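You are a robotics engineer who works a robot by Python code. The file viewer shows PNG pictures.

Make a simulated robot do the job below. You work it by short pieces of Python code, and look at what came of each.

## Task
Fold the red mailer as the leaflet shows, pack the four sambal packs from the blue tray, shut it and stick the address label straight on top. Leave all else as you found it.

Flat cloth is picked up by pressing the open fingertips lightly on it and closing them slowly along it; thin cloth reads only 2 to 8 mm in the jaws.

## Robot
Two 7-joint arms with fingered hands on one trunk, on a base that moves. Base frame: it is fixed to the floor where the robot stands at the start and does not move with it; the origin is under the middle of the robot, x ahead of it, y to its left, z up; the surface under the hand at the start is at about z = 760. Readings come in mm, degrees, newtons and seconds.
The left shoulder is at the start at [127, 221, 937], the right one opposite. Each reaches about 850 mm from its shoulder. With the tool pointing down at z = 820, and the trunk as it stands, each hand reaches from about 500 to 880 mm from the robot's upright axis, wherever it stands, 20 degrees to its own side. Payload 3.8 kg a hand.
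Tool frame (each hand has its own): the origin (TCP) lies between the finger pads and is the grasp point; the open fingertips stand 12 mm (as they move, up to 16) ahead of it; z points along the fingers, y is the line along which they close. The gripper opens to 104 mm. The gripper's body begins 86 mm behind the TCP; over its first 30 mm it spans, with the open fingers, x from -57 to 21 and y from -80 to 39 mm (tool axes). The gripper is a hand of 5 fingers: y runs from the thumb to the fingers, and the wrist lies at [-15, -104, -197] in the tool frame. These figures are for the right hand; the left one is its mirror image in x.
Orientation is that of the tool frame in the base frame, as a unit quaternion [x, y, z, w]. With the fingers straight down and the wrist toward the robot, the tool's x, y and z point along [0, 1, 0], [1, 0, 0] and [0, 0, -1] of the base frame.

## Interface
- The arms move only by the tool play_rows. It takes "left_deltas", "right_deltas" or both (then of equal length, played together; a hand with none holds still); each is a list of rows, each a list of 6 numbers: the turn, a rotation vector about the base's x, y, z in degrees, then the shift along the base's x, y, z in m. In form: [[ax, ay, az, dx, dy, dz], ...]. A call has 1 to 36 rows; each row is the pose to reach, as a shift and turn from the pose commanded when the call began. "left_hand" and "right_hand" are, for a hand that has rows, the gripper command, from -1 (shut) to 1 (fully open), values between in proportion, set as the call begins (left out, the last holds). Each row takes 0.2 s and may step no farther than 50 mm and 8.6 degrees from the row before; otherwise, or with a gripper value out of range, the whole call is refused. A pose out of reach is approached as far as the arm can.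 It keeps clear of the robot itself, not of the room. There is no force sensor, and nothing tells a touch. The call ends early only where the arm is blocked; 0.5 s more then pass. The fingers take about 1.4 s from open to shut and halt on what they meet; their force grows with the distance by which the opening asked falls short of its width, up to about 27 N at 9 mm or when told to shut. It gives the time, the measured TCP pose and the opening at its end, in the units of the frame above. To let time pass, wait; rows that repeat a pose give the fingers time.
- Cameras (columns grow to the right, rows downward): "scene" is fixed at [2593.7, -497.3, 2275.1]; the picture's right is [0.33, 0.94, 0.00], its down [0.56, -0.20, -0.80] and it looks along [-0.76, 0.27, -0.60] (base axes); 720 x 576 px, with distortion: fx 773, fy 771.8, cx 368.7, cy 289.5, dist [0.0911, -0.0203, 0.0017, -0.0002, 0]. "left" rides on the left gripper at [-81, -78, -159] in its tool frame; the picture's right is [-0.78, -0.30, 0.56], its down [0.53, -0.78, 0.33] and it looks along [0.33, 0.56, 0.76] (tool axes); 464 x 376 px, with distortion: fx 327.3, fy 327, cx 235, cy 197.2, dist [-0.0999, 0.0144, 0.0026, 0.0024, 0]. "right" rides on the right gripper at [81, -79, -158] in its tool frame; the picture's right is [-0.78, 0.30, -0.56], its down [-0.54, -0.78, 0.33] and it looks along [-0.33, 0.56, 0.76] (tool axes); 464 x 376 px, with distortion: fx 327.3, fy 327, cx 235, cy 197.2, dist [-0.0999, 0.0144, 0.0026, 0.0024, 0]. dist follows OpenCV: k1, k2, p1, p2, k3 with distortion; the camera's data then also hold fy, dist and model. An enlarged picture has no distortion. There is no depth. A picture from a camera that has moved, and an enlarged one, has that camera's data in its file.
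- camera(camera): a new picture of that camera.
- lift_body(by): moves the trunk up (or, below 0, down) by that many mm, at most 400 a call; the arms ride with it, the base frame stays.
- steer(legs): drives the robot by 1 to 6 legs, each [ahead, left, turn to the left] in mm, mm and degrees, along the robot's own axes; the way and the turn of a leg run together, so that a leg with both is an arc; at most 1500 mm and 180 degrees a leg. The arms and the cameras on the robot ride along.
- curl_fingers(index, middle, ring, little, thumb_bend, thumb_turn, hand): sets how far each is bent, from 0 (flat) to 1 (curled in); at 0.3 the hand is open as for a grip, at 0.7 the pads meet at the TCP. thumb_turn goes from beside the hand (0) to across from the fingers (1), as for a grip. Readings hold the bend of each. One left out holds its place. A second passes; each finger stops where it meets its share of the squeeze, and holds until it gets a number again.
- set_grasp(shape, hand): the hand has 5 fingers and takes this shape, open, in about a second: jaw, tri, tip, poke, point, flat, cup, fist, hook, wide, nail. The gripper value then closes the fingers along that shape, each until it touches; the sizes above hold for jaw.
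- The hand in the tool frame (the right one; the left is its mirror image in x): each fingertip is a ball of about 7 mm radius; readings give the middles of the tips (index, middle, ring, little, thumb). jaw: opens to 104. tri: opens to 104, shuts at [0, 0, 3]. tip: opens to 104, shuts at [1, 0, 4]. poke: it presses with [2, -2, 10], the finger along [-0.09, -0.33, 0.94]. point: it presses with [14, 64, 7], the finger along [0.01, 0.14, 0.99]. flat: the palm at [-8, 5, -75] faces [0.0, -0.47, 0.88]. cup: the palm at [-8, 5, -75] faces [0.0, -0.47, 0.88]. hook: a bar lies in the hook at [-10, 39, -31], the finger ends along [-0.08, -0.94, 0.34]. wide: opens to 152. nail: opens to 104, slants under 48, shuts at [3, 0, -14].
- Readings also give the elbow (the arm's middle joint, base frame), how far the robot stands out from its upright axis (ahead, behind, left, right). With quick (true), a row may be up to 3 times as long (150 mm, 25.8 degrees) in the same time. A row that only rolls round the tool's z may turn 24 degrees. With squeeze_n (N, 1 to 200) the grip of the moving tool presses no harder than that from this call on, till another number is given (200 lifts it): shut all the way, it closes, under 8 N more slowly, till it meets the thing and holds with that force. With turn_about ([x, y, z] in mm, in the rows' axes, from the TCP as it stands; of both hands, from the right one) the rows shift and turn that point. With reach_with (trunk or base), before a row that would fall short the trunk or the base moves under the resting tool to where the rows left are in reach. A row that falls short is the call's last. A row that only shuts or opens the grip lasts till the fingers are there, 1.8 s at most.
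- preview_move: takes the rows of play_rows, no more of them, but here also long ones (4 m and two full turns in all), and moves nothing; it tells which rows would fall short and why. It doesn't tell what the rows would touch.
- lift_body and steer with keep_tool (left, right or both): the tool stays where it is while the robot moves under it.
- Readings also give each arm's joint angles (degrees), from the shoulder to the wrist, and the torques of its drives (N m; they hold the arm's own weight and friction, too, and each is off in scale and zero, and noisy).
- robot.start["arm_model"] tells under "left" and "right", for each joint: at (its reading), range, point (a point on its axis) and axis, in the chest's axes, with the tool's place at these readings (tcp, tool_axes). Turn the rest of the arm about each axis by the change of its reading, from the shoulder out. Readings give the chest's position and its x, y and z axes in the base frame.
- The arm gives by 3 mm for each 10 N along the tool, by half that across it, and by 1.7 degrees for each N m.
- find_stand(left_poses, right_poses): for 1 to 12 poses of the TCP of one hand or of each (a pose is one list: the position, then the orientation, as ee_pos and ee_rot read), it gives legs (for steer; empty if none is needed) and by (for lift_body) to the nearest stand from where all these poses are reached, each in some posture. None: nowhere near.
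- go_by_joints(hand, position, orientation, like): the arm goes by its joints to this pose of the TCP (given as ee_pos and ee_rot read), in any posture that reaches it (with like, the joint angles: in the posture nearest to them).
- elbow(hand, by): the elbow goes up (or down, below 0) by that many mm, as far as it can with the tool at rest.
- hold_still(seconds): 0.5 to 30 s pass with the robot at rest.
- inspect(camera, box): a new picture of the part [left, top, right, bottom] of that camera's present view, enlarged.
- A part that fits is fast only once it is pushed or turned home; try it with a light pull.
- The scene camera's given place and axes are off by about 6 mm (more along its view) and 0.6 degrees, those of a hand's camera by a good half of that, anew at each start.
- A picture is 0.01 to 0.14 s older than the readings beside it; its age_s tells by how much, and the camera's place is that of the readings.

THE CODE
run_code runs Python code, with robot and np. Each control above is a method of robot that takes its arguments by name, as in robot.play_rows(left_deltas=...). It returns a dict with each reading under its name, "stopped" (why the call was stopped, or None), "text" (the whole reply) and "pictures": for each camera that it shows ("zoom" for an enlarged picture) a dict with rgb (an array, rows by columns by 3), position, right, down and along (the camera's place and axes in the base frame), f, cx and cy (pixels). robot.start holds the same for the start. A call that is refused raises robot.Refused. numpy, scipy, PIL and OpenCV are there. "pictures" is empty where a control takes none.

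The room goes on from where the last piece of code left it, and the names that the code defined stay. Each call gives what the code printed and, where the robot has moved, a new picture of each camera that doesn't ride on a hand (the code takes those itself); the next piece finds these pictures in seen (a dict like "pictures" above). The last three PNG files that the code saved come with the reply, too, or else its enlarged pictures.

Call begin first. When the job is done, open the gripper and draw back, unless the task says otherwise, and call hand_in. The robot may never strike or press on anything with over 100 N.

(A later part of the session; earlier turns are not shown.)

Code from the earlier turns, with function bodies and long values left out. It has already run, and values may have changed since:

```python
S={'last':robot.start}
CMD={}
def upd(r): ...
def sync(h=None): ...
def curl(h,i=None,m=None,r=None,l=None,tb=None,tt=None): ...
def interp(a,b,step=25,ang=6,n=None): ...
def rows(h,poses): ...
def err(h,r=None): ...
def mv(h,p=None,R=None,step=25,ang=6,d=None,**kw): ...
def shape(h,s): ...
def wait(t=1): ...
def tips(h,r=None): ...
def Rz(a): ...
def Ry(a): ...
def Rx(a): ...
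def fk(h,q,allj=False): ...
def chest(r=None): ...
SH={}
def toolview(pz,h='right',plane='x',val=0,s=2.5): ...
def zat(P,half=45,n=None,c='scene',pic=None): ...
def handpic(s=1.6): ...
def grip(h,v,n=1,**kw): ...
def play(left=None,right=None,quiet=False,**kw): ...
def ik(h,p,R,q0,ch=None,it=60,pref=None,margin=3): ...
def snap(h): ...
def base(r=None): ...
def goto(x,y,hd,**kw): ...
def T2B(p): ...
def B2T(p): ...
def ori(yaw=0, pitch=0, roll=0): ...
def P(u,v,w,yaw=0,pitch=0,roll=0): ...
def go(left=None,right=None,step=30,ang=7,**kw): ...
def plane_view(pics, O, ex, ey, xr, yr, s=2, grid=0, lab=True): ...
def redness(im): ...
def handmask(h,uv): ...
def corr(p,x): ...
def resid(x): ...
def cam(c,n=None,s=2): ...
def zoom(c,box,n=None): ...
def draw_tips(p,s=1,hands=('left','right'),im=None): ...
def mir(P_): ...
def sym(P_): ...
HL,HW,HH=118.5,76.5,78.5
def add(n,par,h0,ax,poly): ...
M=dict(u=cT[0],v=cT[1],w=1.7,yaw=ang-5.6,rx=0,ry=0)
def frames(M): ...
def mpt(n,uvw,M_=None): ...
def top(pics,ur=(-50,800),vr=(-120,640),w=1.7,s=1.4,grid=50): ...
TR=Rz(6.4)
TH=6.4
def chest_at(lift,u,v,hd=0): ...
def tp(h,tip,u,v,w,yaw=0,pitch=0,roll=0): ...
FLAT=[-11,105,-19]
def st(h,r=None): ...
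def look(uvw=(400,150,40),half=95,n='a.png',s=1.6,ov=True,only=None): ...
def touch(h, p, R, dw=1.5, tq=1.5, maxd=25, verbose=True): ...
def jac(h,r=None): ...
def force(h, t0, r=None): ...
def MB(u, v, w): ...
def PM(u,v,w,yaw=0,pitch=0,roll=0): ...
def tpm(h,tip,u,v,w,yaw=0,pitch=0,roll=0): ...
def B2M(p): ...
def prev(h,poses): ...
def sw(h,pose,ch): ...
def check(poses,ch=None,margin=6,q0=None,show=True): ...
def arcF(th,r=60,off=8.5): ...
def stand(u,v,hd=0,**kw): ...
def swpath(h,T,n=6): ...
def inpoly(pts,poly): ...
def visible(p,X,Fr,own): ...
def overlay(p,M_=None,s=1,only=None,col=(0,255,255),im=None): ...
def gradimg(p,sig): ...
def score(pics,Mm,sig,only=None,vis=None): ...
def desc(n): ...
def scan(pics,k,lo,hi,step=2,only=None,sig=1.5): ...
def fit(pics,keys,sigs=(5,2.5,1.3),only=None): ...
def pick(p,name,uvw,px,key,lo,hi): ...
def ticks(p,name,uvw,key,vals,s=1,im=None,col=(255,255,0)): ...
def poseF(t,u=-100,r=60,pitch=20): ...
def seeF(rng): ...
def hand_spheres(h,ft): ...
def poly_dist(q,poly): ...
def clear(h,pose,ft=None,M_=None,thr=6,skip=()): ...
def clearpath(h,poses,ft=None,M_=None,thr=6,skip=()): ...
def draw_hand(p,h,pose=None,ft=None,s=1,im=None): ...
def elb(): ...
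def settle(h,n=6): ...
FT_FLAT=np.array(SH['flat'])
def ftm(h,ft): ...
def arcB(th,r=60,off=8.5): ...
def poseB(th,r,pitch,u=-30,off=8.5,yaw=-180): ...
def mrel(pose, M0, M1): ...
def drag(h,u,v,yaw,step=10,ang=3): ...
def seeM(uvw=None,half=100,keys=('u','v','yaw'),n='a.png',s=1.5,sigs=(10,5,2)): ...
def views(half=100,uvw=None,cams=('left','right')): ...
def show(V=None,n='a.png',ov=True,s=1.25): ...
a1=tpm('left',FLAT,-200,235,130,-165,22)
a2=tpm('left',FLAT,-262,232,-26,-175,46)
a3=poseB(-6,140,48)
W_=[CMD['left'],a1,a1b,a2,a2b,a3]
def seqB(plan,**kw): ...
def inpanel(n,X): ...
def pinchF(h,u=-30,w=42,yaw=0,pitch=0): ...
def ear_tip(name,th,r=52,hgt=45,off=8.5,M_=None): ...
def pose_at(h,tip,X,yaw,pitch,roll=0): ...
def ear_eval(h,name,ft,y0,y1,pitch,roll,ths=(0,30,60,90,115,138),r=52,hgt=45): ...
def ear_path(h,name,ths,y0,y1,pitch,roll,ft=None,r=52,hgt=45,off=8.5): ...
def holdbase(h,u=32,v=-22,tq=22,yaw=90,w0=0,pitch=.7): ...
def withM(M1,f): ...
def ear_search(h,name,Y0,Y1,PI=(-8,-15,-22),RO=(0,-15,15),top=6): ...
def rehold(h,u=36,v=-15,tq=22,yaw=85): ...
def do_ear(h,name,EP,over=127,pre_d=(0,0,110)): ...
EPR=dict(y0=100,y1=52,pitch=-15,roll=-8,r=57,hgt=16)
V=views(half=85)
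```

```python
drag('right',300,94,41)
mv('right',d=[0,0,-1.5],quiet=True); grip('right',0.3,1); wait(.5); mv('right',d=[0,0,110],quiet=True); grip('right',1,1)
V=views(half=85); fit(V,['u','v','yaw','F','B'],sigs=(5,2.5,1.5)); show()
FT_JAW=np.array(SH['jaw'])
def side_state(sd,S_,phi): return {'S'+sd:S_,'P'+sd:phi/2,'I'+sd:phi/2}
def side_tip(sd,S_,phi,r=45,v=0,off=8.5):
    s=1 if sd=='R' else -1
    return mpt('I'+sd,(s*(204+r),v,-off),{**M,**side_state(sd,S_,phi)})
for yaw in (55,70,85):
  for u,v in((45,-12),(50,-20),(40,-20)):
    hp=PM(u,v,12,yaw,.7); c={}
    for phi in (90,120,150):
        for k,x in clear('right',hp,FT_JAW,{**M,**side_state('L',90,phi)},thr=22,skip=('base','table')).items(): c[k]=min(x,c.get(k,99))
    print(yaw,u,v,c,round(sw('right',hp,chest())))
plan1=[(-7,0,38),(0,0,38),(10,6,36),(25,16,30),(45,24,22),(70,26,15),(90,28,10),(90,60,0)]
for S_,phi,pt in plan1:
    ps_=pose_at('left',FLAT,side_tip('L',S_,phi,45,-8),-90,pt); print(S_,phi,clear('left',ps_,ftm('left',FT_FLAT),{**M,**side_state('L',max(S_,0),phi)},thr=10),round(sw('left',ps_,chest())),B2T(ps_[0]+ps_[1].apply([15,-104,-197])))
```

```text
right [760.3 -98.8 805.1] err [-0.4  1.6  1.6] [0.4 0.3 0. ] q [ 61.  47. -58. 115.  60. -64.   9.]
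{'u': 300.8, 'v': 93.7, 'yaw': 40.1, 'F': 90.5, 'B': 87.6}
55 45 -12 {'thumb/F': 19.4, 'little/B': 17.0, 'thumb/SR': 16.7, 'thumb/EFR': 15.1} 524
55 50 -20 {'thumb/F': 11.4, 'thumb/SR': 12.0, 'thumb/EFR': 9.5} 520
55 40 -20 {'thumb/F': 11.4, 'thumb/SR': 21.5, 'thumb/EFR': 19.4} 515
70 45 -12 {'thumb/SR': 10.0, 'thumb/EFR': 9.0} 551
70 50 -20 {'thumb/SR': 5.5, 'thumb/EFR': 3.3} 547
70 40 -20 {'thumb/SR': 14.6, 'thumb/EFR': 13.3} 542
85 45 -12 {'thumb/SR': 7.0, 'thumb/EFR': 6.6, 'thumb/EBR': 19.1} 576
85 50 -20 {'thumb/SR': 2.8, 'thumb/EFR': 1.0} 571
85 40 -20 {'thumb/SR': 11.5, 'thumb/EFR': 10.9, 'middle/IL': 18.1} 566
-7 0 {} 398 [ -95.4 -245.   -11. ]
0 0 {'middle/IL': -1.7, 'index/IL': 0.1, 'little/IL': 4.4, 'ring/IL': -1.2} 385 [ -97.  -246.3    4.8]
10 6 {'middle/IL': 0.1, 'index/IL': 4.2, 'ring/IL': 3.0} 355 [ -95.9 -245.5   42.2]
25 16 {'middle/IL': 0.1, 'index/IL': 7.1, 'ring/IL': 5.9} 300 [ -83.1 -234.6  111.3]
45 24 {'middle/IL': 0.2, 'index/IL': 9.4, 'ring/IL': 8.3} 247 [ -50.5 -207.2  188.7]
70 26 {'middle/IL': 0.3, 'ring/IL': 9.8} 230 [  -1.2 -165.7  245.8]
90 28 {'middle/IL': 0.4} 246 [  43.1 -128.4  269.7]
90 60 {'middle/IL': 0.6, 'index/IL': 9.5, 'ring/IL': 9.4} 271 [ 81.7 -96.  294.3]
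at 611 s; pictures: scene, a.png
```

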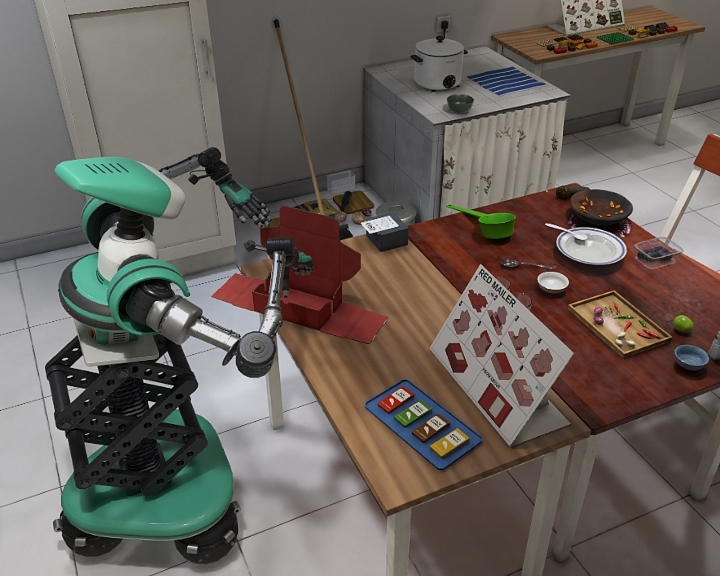

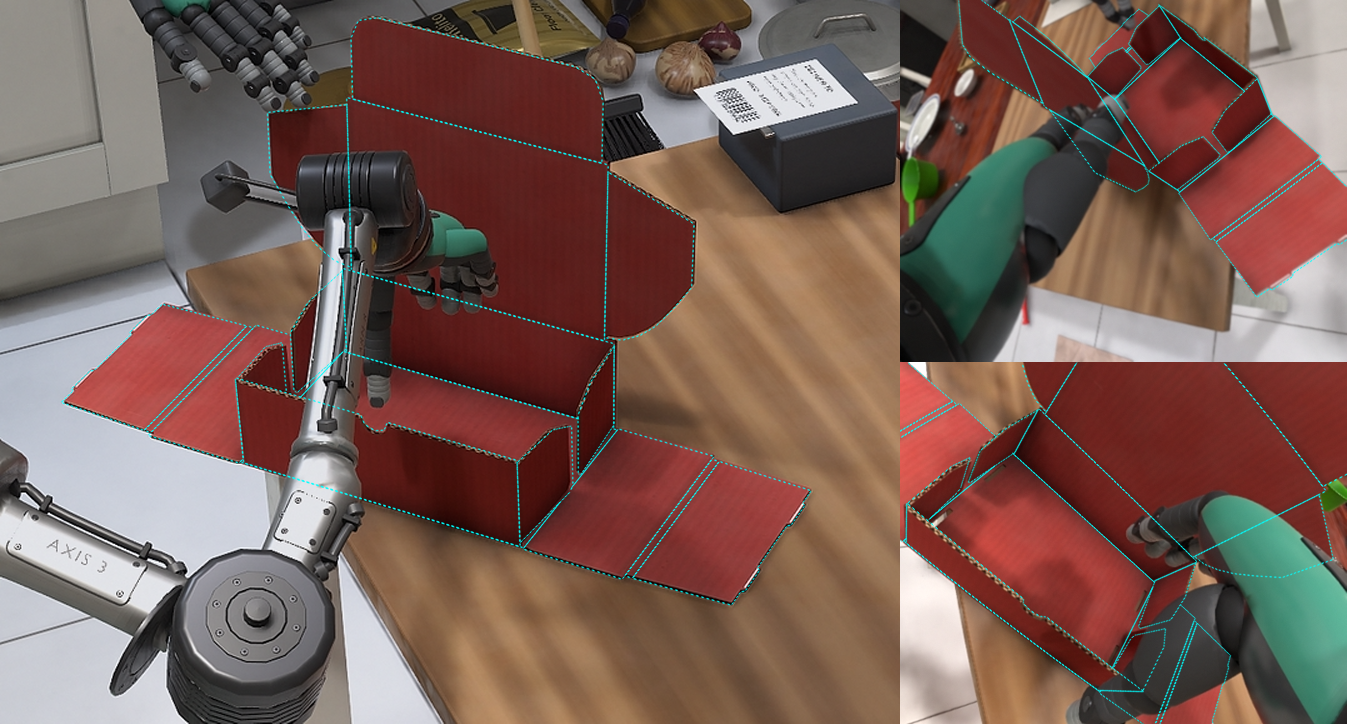

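```python
go(left=PM(-330,0,170,-90,10),quiet=True)
stand(350,-460,18,keep_tool='both'); elb()
V=views(half=85); fit(V,['u','v','yaw'],sigs=(3,1.5))
holdbase('right',u=42,v=-12,yaw=60,w0=16,pitch=1.0,tq=18); elb()
def poseS(h,sd,S_,phi,pt,r=45,v=-8,off=8.5,tip=FLAT): return pose_at(h,tip,side_tip(sd,S_,phi,r,v,off),90 if sd=='R' else -90,pt)
a1=tpm('left',FLAT,-310,-8,60,-90,25); a2=tpm('left',FLAT,-300,-8,-24,-90,38); a3=poseS('left','L',-7,0,38)
W_=[CMD['left'],a1,a2,a3]; print(clearpath('left',[x for i in range(3) for x in interp(W_[i],W_[i+1],15)],thr=10)); prev('left',W_[1:]+[poseS('left','L',*x) for x in plan1[2:]])
print([round(sw('left',x,chest())) for x in W_+[poseS('left','L',*x) for x in plan1]])
```

```text
STOP None | ['left hand out of reach, approached as far as the arm can: row 4 (row 4: joint 4 at its end (1 is at the shoulder); short by 27.0 mm and 3.0 degrees)']
left err [-2.3 27.1  6.4] [-1.6  1.3 -1.7]
Traceback (most recent call last):
  File "code81", line 2, in <module>
    go(left=PM(-330,0,170,-90,10),quiet=True)
    ~~^^^^^^^^^^^^^^^^^^^^^^^^^^^^^^^^^^^^^^^
  File "code15", line 12, in go
    return play(**{k:interp(CMD[k],T[k],n=n) for k in T},**kw)
  File "code12", line 15, in play
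    raise RuntimeError('move ended short')
RuntimeError: move ended short
at 612 s; pictures: scene
```

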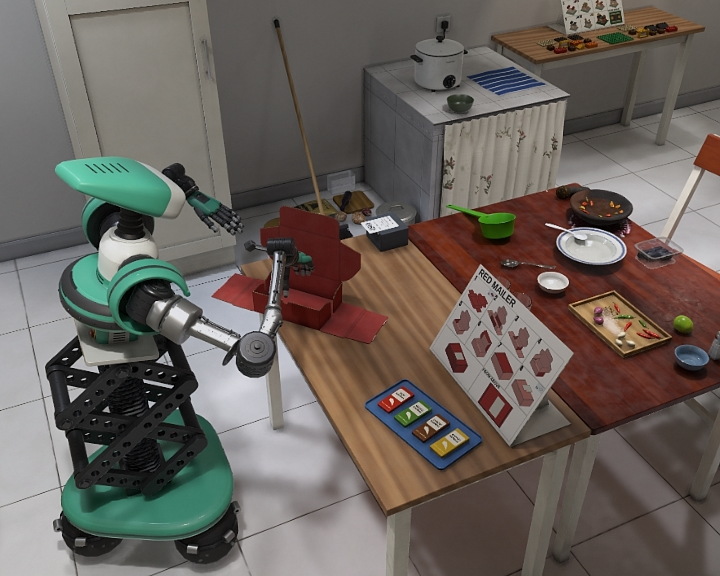

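```python
print(sw('left',CMD['left'],chest()))
stand(350,-460,18,keep_tool='both'); elb()
V=views(half=85); fit(V,['u','v','yaw'],sigs=(3,1.5))
holdbase('right',u=42,v=-12,yaw=60,w0=16,pitch=1.0,tq=18); elb()
def poseS(h,sd,S_,phi,pt,r=45,v=-8,off=8.5,tip=FLAT): return pose_at(h,tip,side_tip(sd,S_,phi,r,v,off),90 if sd=='R' else -90,pt)
a1=tpm('left',FLAT,-310,-8,60,-90,25); a2=tpm('left',FLAT,-300,-8,-24,-90,38); a3=poseS('left','L',-7,0,38)
W_=[CMD['left'],a1,a2,a3]; print(clearpath('left',[x for i in range(3) for x in interp(W_[i],W_[i+1],15)],thr=10)); prev('left',W_[1:]+[poseS('left','L',*x) for x in plan1[2:]])
print([round(sw('left',x,chest())) for x in W_+[poseS('left','L',*x) for x in plan1]])
```

```text
252.07308569012795
base None [797.5, -614.4, 114.5] [561.0, 386.0, 547.0, 557.0]
stand [ 350.1 -456.6] 18.099999999999994
elbows [-145.1 -437.8  200.5] [ 749.6 -124.8  256.5]
{'u': 301.1, 'v': 93.7, 'yaw': 39.9}
hold clear {}
right cmd [341.  111.5   1. ] err [ 0.5  2.3 12. ] [ 0.6  0.8 -0.2] tipw [11.5 10.7 13.8 33.4 10.8] tq [ 3.1  0.5 -0.4  0.4 -0.3 -0.4 -0.1]
[ 4.   2.3 20.7]
elbows [-145.1 -437.8  200.5] [671.5 -96.8 187.8]
{}
every row is in reach
[349, 367, 460, 452, 452, 441, 414, 370, 332, 326, 343, 365]
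at 624 s; pictures: scene, 700_zoom.png
```

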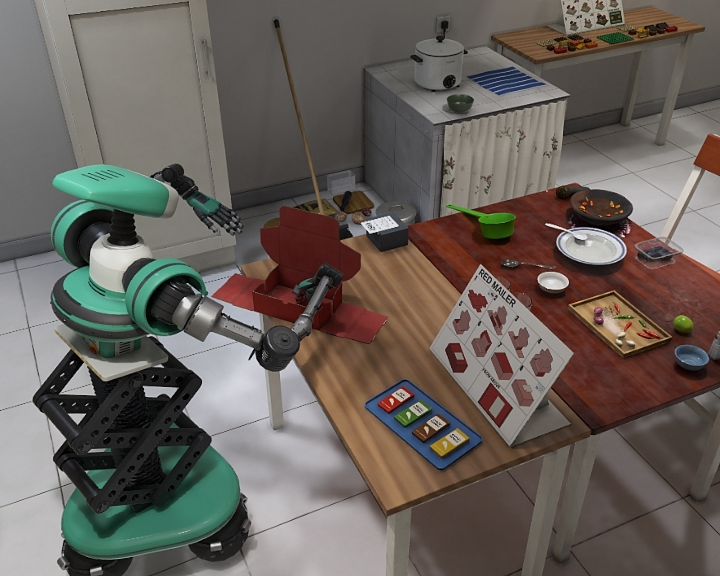

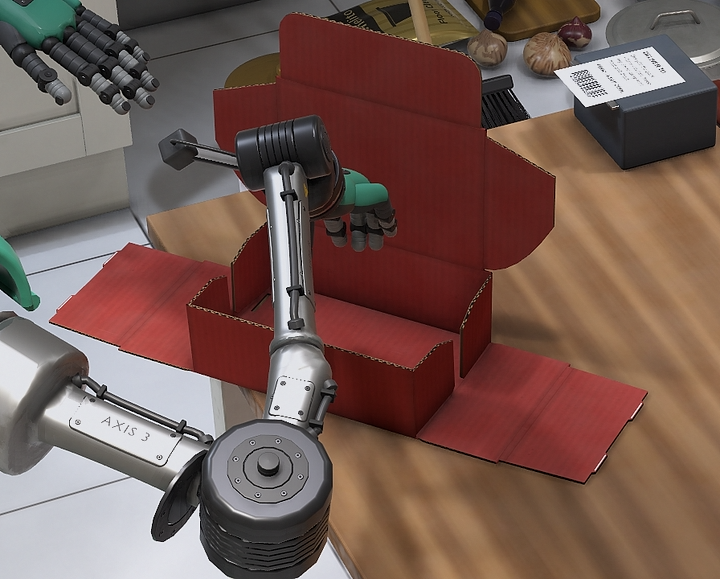

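```python
for w_ in W_[1:]: go(left=w_,step=22,quiet=True)
tL=np.array(S['last']['left_joint torques'])
def seqS(h,sd,plan,**kw):
    L=interp(CMD[h],poseS(h,sd,*plan[0],**kw),10,4)
    for a,b in zip(plan[:-1],plan[1:]):
        n=max(1,int(np.ceil(max(abs(b[0]-a[0])/4,abs(b[1]-a[1])/7)))); L+=[poseS(h,sd,*(np.array(a)+(np.array(b)-np.array(a))*t),**kw) for t in np.arange(1,n+1)/n]
    return L
def fitside(V,sd,S_,phi,sigs=(6,3,1.5)):
    M.update(side_state(sd,S_,phi)); best=None
    for ds in(-10,0,10):
      for dp in(-24,-12,0,12,24):
        Mm={**M,**side_state(sd,S_+ds,phi+dp)}; sc=score(V,Mm,3,only=['S'+sd,'I'+sd])
        if best is None or sc>best[0]: best=(sc,S_+ds,phi+dp)
    M.update(side_state(sd,*best[1:])); fit(V,['S'+sd,'I'+sd],sigs=sigs[1:],only=['S'+sd,'I'+sd])
    phi=M['P'+sd]+M['I'+sd]; M.update(side_state(sd,M['S'+sd],phi)); print('side',round(M['S'+sd],1),'roll',round(phi,1))
play(left=seqS('left','L',plan1[1:5])); print(force('left',tL)); V=views(half=80); fitside(V,'L',45,24); show(n='a.png')
play(left=seqS('left','L',[plan1[4],plan1[5],(80,27,12)])); print(force('left',tL)); V=views(half=80); fitside(V,'L',78,27); show(n='b.png')
```

```text
left [ 498.6 -297.8  804.6] err [-0.7 -0.3 -0.4] [-0.   0.3  0.4] q [  2.  45.   0. 127.  86. -62. -46.]
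[ 1.5 -3.5 -0.5]
{'SL': 51.7, 'IL': 8.3}
side 51.7 roll 8.3
left [ 545.4 -248.9  852.1] err [0.1 0.5 1. ] [ 0.2 -0.   0.1] q [ 30.  41. -20. 127.  71. -74. -22.]
[ 1.1 -6.9  0.5]
{'SL': 86.4, 'IL': 7.2}
side 86.4 roll 14.7
at 641 s; pictures: scene, a.png, b.png
```

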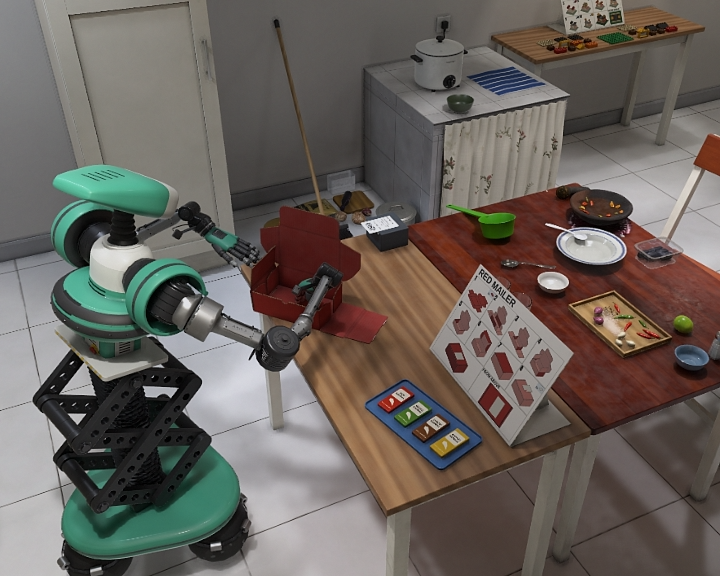

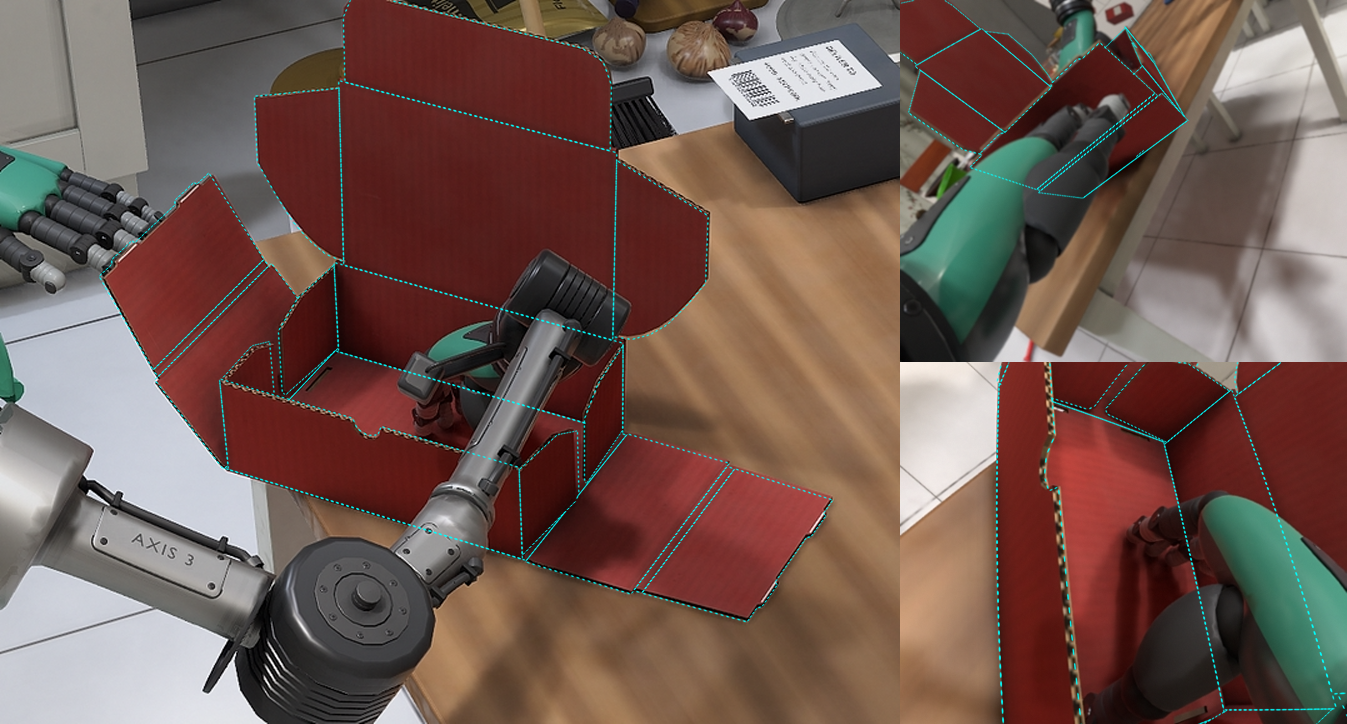

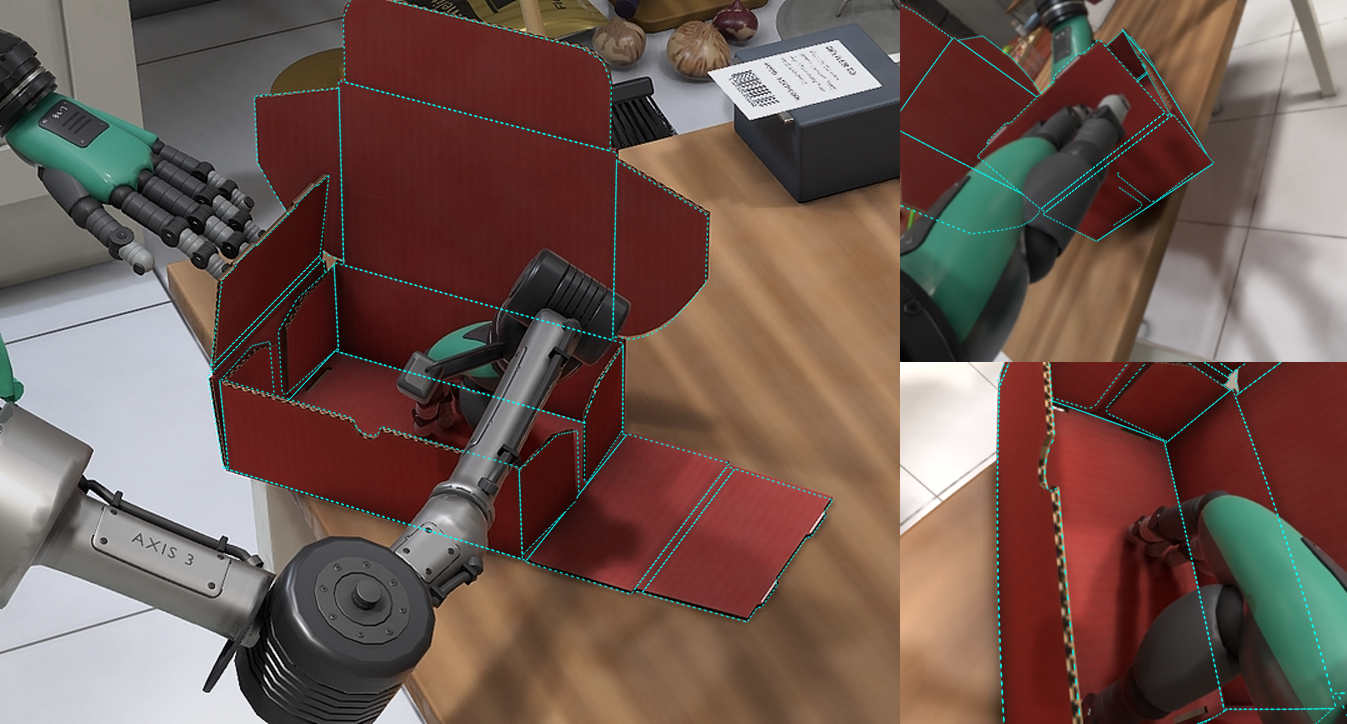

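```python
plan2=[(80,27,12),(90,30,8),(90,60,2),(90,90,-4)]
print([clear('left',poseS('left','L',*x,v=-5),None,{**M,**side_state('L',x[0],x[1])},thr=10,skip=('IL',)) for x in plan2])
play(left=seqS('left','L',plan2[:3],v=-5)); print(force('left',tL)); V=views(half=70); fitside(V,'L',90,58); show(n='a.png')
play(left=seqS('left','L',plan2[2:],v=-5)); print(force('left',tL)); V=views(half=70); fitside(V,'L',90,88); show(n='b.png')
```

```text
[{}, {}, {}, {}]
left [ 570.7 -219.7  854.2] err [-0.5 -1.8  0.6] [0.6 0.1 0.1] q [ 46.  33. -33. 120.  63. -84. -14.]
[-0.6 -9.   1.4]
{'SL': 92.2, 'IL': 23.9}
side 92.2 roll 52.9
left [ 578.6 -209.7  844. ] err [0.7 1.2 1.7] [ 0.4 -0.3  0.2] q [ 50.  29. -38. 116.  60. -89. -11.]
[ 2.  -7.4  1.9]
{'SL': 91.7, 'IL': 38.4}
side 91.7 roll 82.4
at 650 s; pictures: scene, a.png, b.png
```

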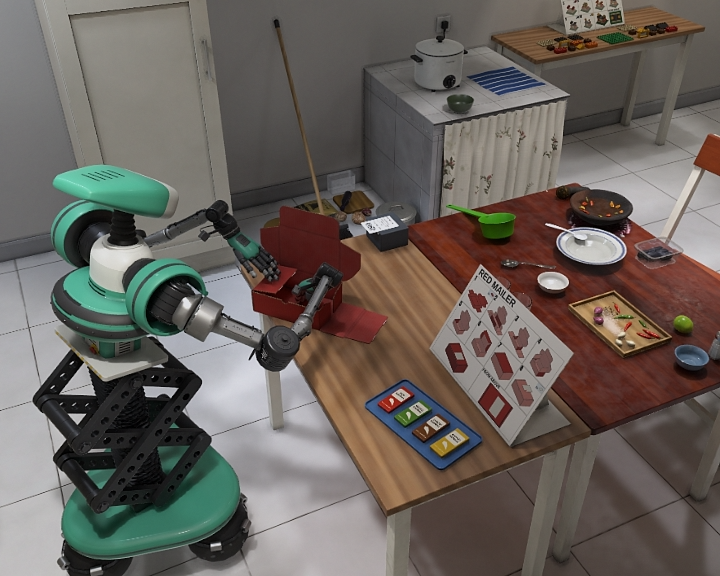

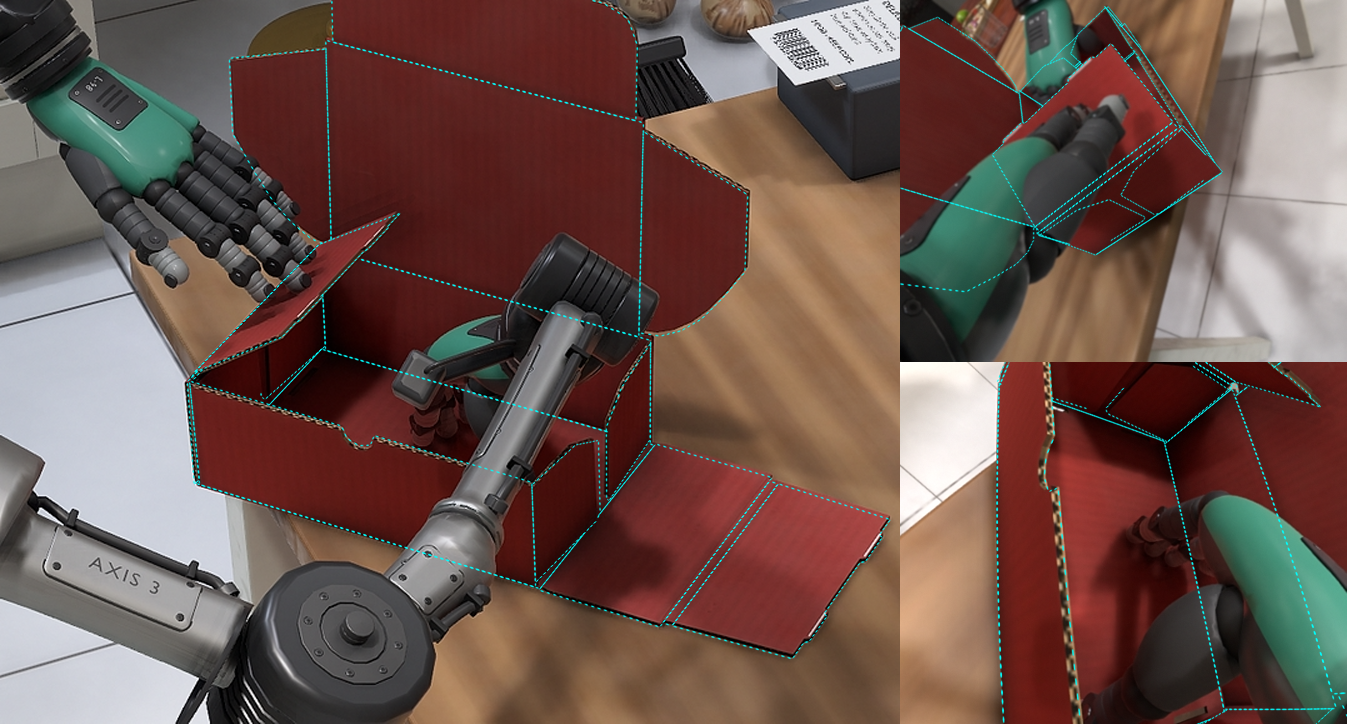

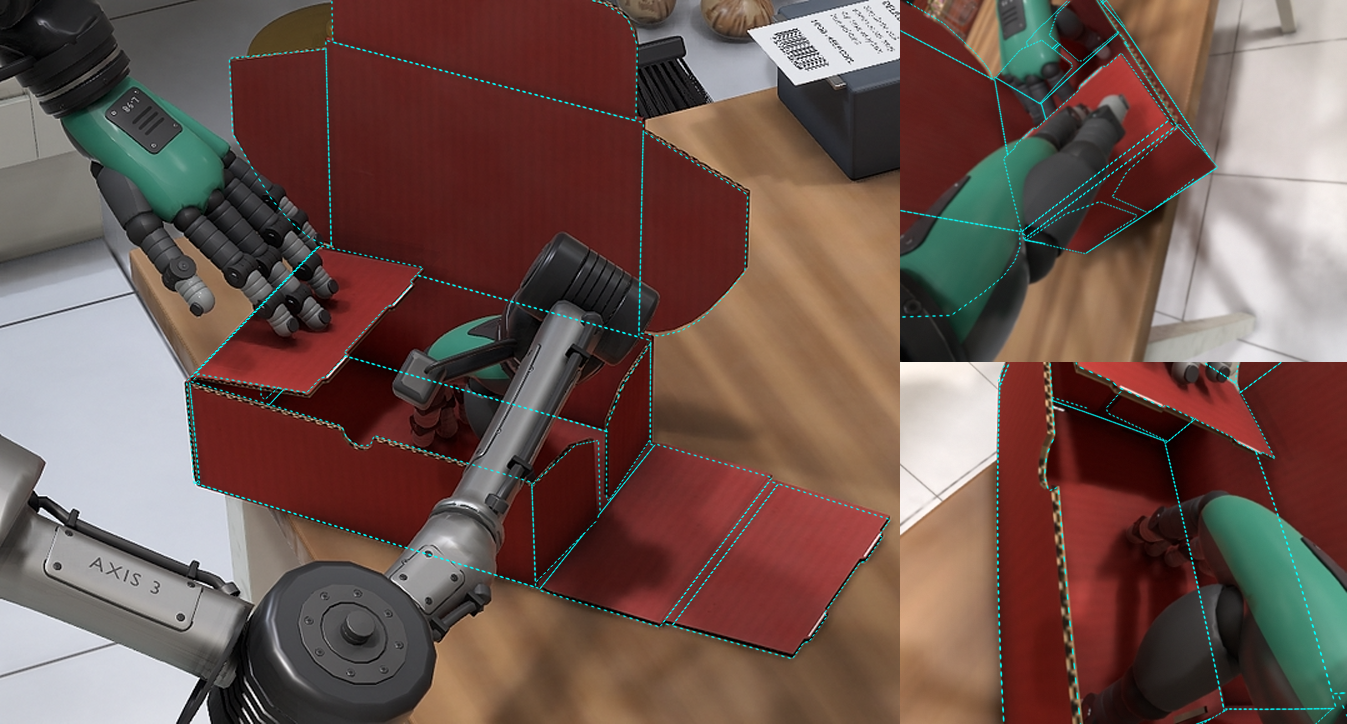

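```python
plan3=[(90,90,-4),(90,110,-12),(90,128,-20)]
print([clear('left',poseS('left','L',*x,v=-5,r=48),None,{**M,**side_state('L',x[0],x[1])},thr=10) for x in plan3])
play(left=seqS('left','L',plan3[:2],v=-5,r=48)); print(force('left',tL)); V=views(half=60); fitside(V,'L',88,105); show(n='a.png')
play(left=seqS('left','L',plan3[1:],v=-5,r=48)); print(force('left',tL)); V=views(half=60); fitside(V,'L',85,125); show(n='b.png')
```

```text
[{'middle/IL': -1.7, 'index/IL': 5.9, 'ring/IL': 5.8}, {'middle/IL': -1.5, 'index/IL': 4.1, 'ring/IL': 4.2}, {'middle/IL': -1.2, 'index/IL': 2.4, 'little/IL': 9.0, 'ring/IL': 2.7}]
left [ 580.1 -209.3  840.9] err [ 0.1 -0.7  1.4] [ 0.3 -0.1  0.2] q [ 56.  25. -43. 111.  58. -96.  -9.]
[ 2.7 -7.3  0.9]
{'SL': 90.4, 'IL': 45.1}
side 90.4 roll 103.6
left [ 578.3 -209.9  839.8] err [0.3 0.9 0.8] [ 0.7 -0.3  0.2] q [  61.   22.  -47.  107.   58. -102.   -7.]
[ 3.4 -7.2 -1.2]
{'SL': 92.4, 'IL': 56.9}
side 92.4 roll 119.4
at 656 s; pictures: scene, a.png, b.png
```

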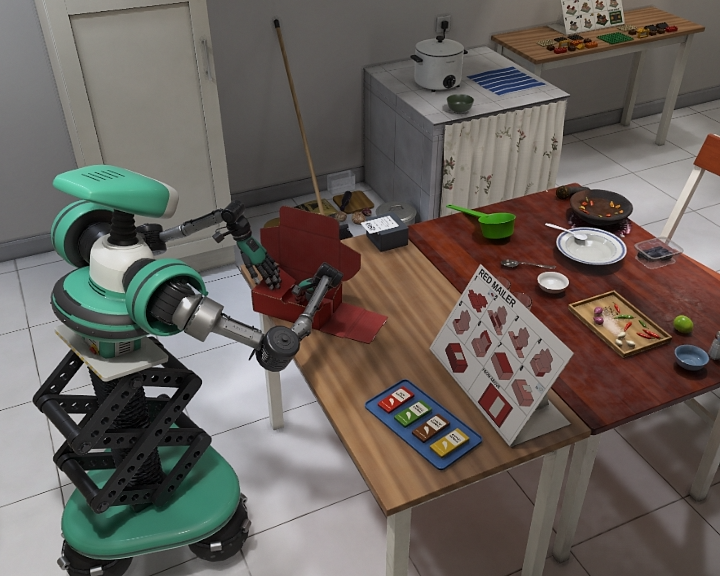

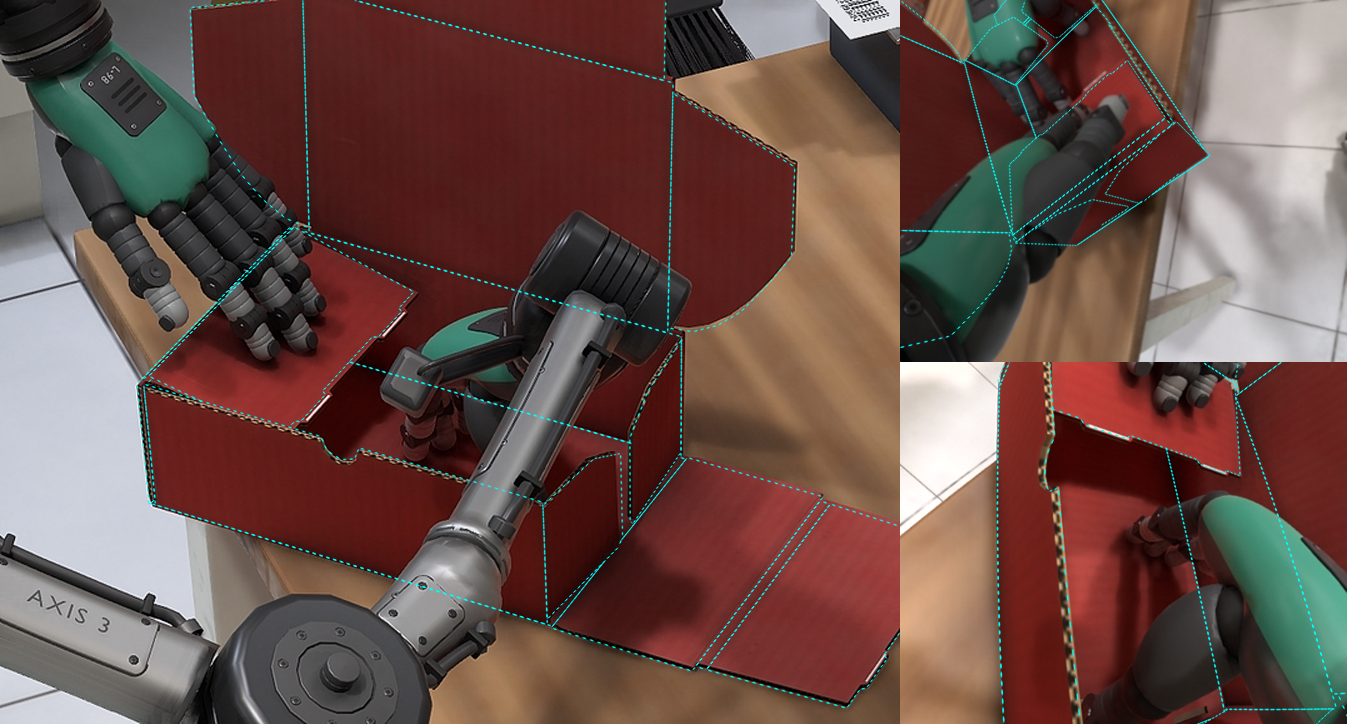

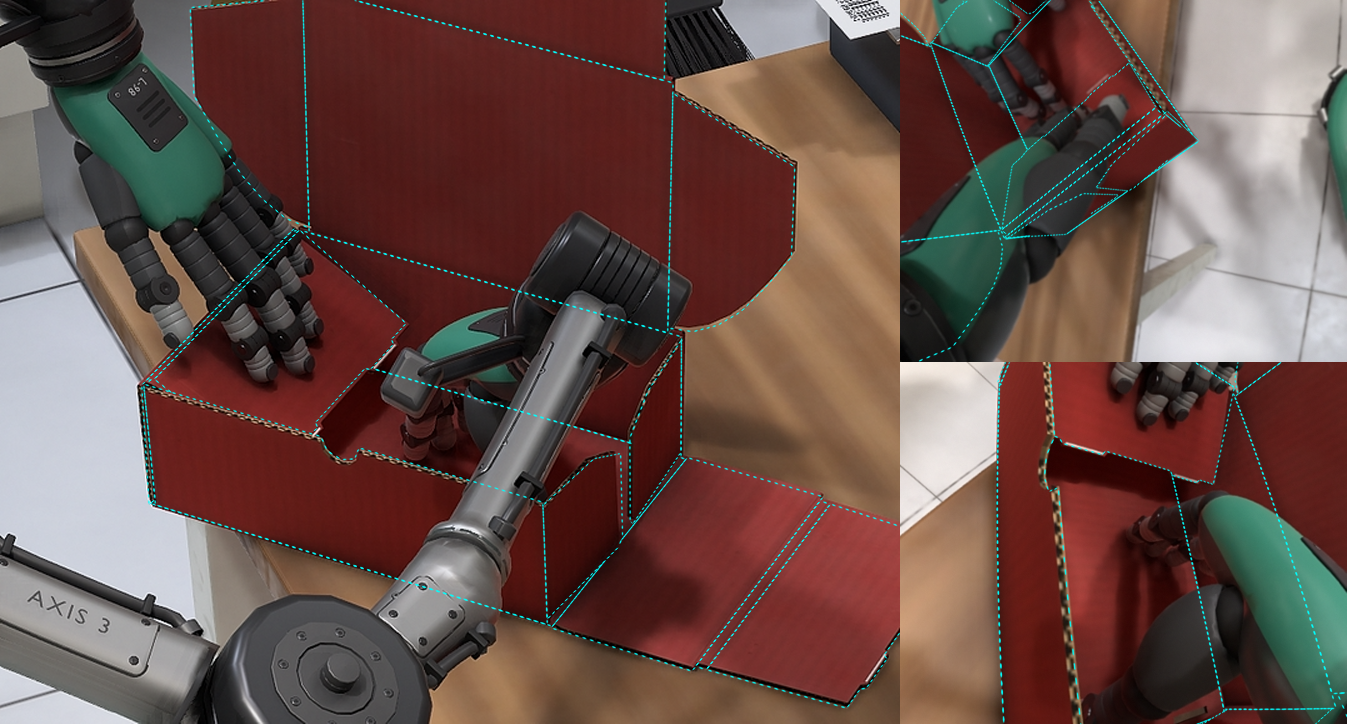

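```python
play(left=seqS('left','L',[(90,128,-20),(90,90,-4),(88,60,5),(70,45,12),(48,35,15)],v=-5,r=48)); wait(.5)
V=views(half=70); fitside(V,'L',62,62); show(n='a.png')
```

```text
left [ 502.9 -290.4  827.1] err [ 0.7 -0.2 -0.2] [ 0.1  0.2 -0. ] q [ 13.  50.  -7. 129.  82. -66. -34.]
{'SL': 73.3, 'IL': 35.8}
side 73.3 roll 78.8
at 664 s; pictures: scene, a.png
```

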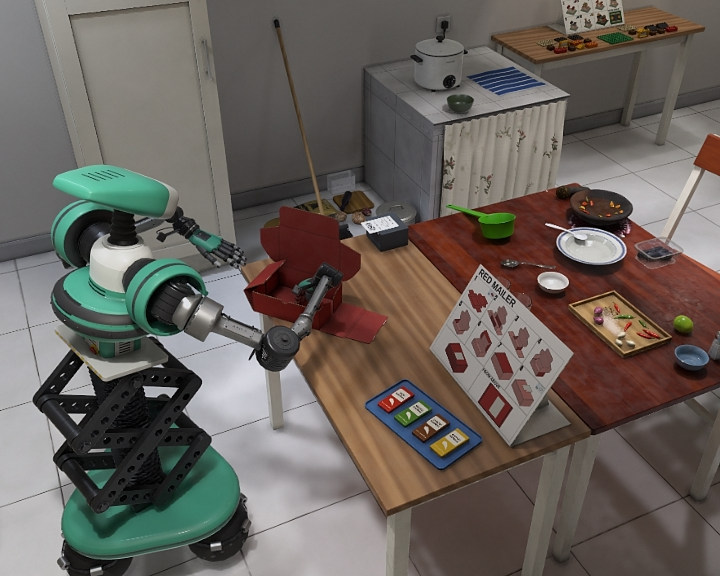

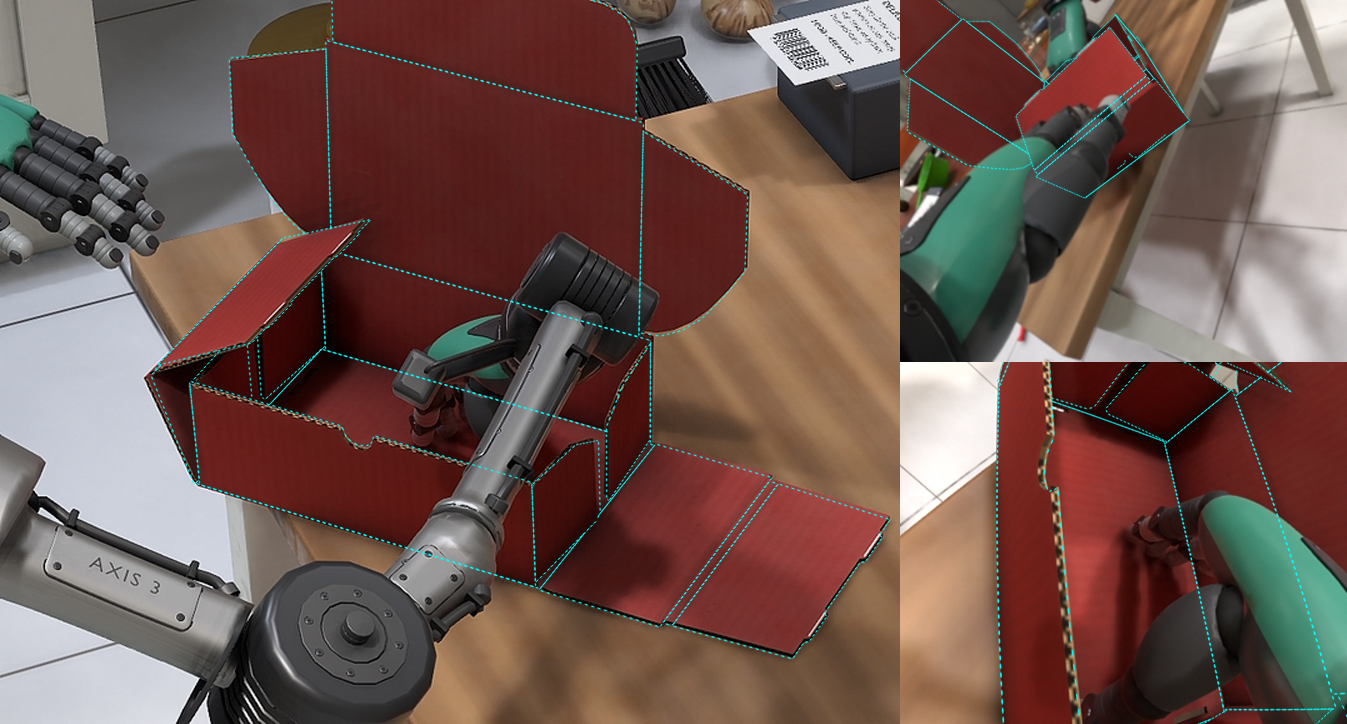

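```python
mv('left',d=Rz(M['yaw']+TH).apply([-25,0,35]),quiet=True)
shape('left','jaw'); grip('left',0.75,2); settle('left')
def jaw_ft(g):
    y=7+26*(g+1); return np.array([[6,y,3.5],[-11,y,4],[-28,y+1,0],[-43,y*.92+3,-14],[0,-y-.5,2.5]])
def roll_key(h,sd,S_,phi,Tx,Tw,r=48,v=-12):
    s=1 if sd=='R' else -1
    Fg=B2M(side_tip(sd,S_,phi,r,v)); T=np.array([s*(HL+Tx),v,Tw]); d=Fg-T; L=np.hypot(d[0],d[2]); pitch=np.degrees(np.arctan2(d[2],-s*d[0]))
    g=(L/2-7)/26-1; c=(Fg+T)/2
    return tpm(h,[0,0,3.3],*c,s*90,pitch),g,pitch
keys=[(68,70,66,50),(76,80,48,50),(88,84,30,48),(90,95,20,46),(90,108,15,45),(90,120,12,44),(90,132,10,42),(90,144,9,39),(90,156,9,36),(90,166,8.5,34),(90,174,8.5,33)]
for k in keys:
    ps_,g,pt=roll_key('left','L',*k); print(k,round(g,2),round(pt),clear('left',ps_,ftm('left',jaw_ft(g)),{**M,**side_state('L',max(k[0],73),max(k[1],79))},thr=7),round(sw('left',ps_,chest())))
```

```text
left [0.36, 0.35, 0.35, 0.35, 0.35, 0.98] [[-5.7, 52.6, 4.7], [11.1, 52.2, 4.1], [26.6, 52.6, 0.5], [43.1, 51.3, -16.1], [-0.3, -54.0, 2.4]]
(68, 70, 66, 50) 0.6 46 {} 376
(76, 80, 48, 50) 0.55 41 {'middle/IL': -0.2, 'index/IL': 0.3, 'ring/IL': 3.9} 379
(88, 84, 30, 48) 0.53 34 {'middle/IL': -0.1, 'index/IL': 0.3, 'ring/IL': 3.9} 386
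(90, 95, 20, 46) 0.37 31 {'middle/IL': -0.1, 'index/IL': 0.3, 'ring/IL': 3.8} 392
(90, 108, 15, 45) 0.19 26 {'middle/IL': -0.0, 'index/IL': 0.4, 'ring/IL': 3.6, 'thumb/EFL': 5.8} 395
(90, 120, 12, 44) 0.02 21 {'thumb/SL': 4.2, 'middle/IL': 0.1, 'index/IL': 0.4, 'ring/IL': 3.4, 'thumb/EFL': 2.7} 400
(90, 132, 10, 42) -0.13 16 {'thumb/SL': 2.2, 'middle/IL': 0.1, 'index/IL': 0.4, 'ring/IL': 3.1, 'thumb/EFL': 0.7} 405
(90, 144, 9, 39) -0.29 12 {'thumb/SL': 1.2, 'middle/IL': 0.2, 'index/IL': 0.4, 'ring/IL': 2.8, 'thumb/EFL': -0.4} 409
(90, 156, 9, 36) -0.45 8 {'thumb/SL': 1.1, 'middle/IL': 0.3, 'index/IL': 0.4, 'little/IL': 6.5, 'ring/IL': 2.4, 'thumb/EFL': -0.4} 413
(90, 166, 8.5, 34) -0.61 6 {'thumb/SL': 0.6, 'middle/IL': 0.4, 'index/IL': 0.5, 'little/IL': 4.6, 'ring/IL': 2.0, 'thumb/EFL': -0.9} 415
(90, 174, 8.5, 33) -0.73 3 {'thumb/SL': 0.5, 'middle/IL': 0.5, 'index/IL': 0.5, 'little/IL': 3.2, 'ring/IL': 1.6, 'thumb/EFL': -1.0} 417
at 670 s; pictures: scene
```

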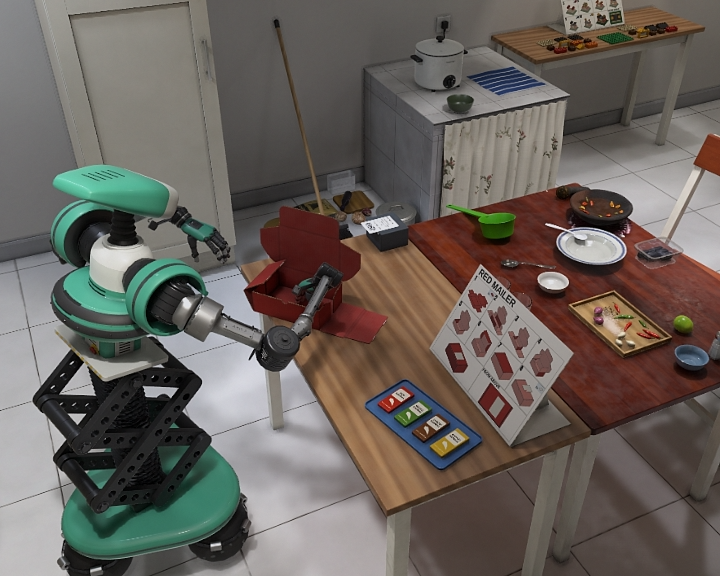

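```python
def do_keys(h,sd,keys):
    for k in keys:
        ps_,g,pt=roll_key(h,sd,*k); L=interp(CMD[h],ps_,8,4)
        play(**{h:L,h+'_hand':float(np.clip(g,-1,1))},quiet=True); ft=S['last'][h+'_fingertips']
        print(k[:2],'g',round(g,2),'y',[f[1] for f in ft],'err',np.round(TR.inv().apply(err(h)[0]),1),np.round(np.linalg.norm(err(h)[1]),1))
p0,g0,_=roll_key('left','L',*keys[0]); pre=(p0[0]+Rz(M['yaw']+TH).apply([-25,0,25]),p0[1]); print(clearpath('left',interp(CMD['left'],pre,10)+interp(pre,p0,10),thr=8))
go(left=pre,quiet=True)
do_keys('left','L',keys[:8]); V=views(half=55); fitside(V,'L',90,140); show()
```

```text
{}
(68, 70) g 0.6 y [48.8, 48.7, 48.7, 49.0, -48.9] err [ 0.  -0.1  0.2] 0.3
(76, 80) g 0.55 y [47.4, 47.8, 48.1, 47.2, -47.4] err [-0.7  0.6 -0.2] 0.1
(88, 84) g 0.53 y [47.4, 47.6, 48.1, 44.8, -47.4] err [-0.2 -0.2  0.4] 0.3
(90, 95) g 0.37 y [41.2, 41.2, 42.8, 41.9, -40.5] err [ 0.7  0.  -0. ] 0.3
(90, 108) g 0.19 y [37.8, 38.0, 38.0, 35.3, -38.5] err [-0.3  0.8  1.6] 0.2
(90, 120) g 0.02 y [35.0, 35.8, 30.7, 31.9, -31.5] err [-0.5 -1.4  1.5] 0.3
(90, 132) g -0.13 y [31.8, 32.3, 28.7, 28.9, -29.3] err [ 0.6 -0.   0.9] 0.2
(90, 144) g -0.29 y [27.4, 27.7, 28.5, 26.7, -23.4] err [ 0.2 -0.8  0.6] 0.1
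{'SL': 89.4, 'IL': 67.3}
side 89.4 roll 137.3
at 683 s; pictures: scene, a.png
```

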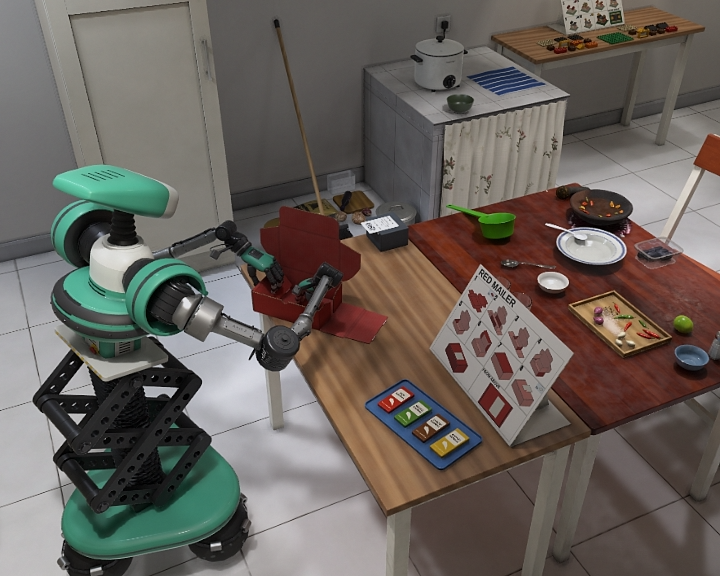

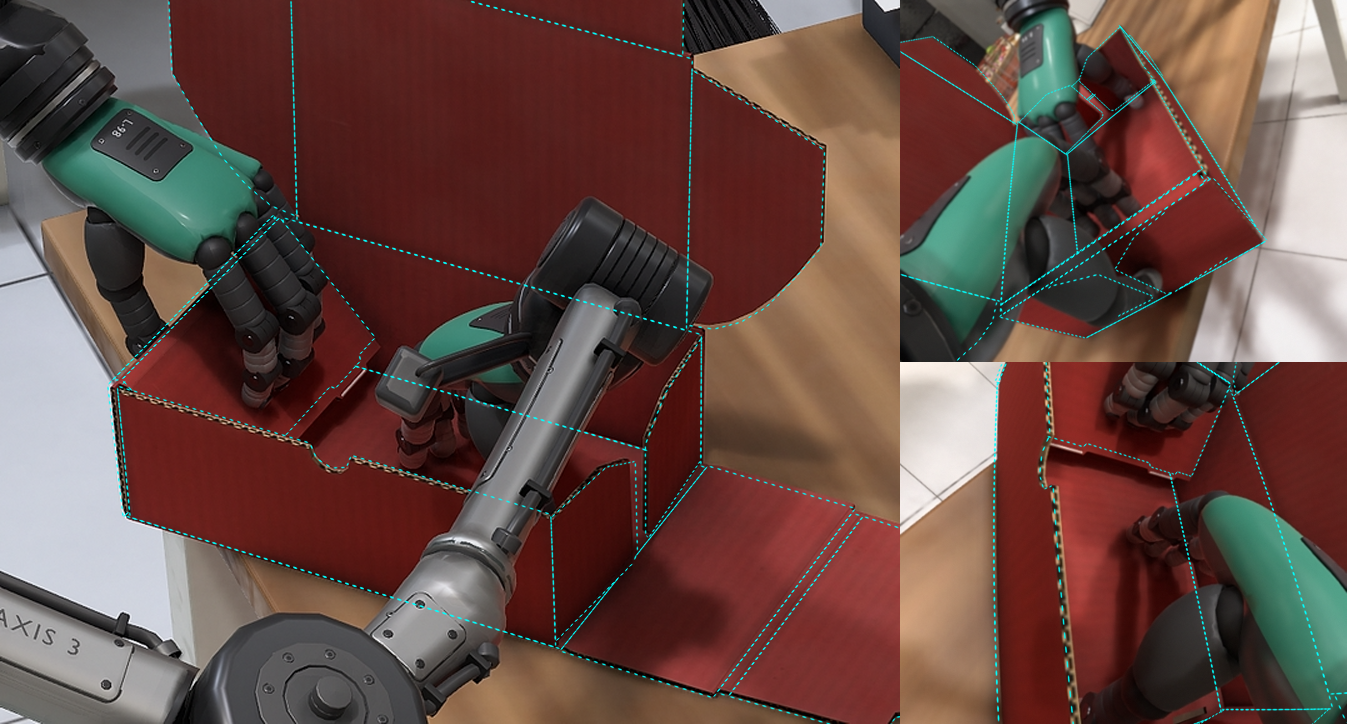

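```python
do_keys('left','L',keys[8:]); wait(.5); print(S['last']['left_fingertips'])
zat(T2B(MB(-105,0,30)),28,'a.png')
pf=tpm('left',[0,0,3.3],-(HL-3),-12,33,-90,0)
play(left=interp(CMD['left'],pf,n=4),left_hand=-1.0); r=wait(1); print(r['left_fingertips'],r['left_gripper_width'])
zat(T2B(MB(-105,0,30)),28,'b.png'); cam('right','c.png');
```

```text
(90, 156) g -0.45 y [24.5, 24.7, 26.3, 22.8, -19.8] err [0.5 0.1 0.5] 0.3
(90, 166) g -0.61 y [18.7, 19.7, 23.2, 19.4, -14.5] err [-0.5 -1.4 -0.4] 0.1
(90, 174) g -0.73 y [18.7, 18.7, 19.3, 15.6, -14.1] err [1.6 0.4 1.8] 0.5
[[-5.8, 17.9, 3.7], [10.3, 18.8, 3.2], [27.1, 18.2, 0.4], [42.1, 15.6, -11.3], [-0.4, -14.1, 1.8]]
left [ 620.8 -162.3  800.2] err [4.5 2.6 3.9] [ 0.9 -0.6 -0.1] q [ 48.  20. -41. 106.  52. -80. -16.]
[[-4.1, 18.1, 2.7], [11.0, 17.9, 3.2], [27.1, 17.0, -0.3], [42.2, 14.9, -11.8], [-0.4, -14.1, 1.8]] 19.1
at 691 s; pictures: scene, a.png, b.png, c.png
```

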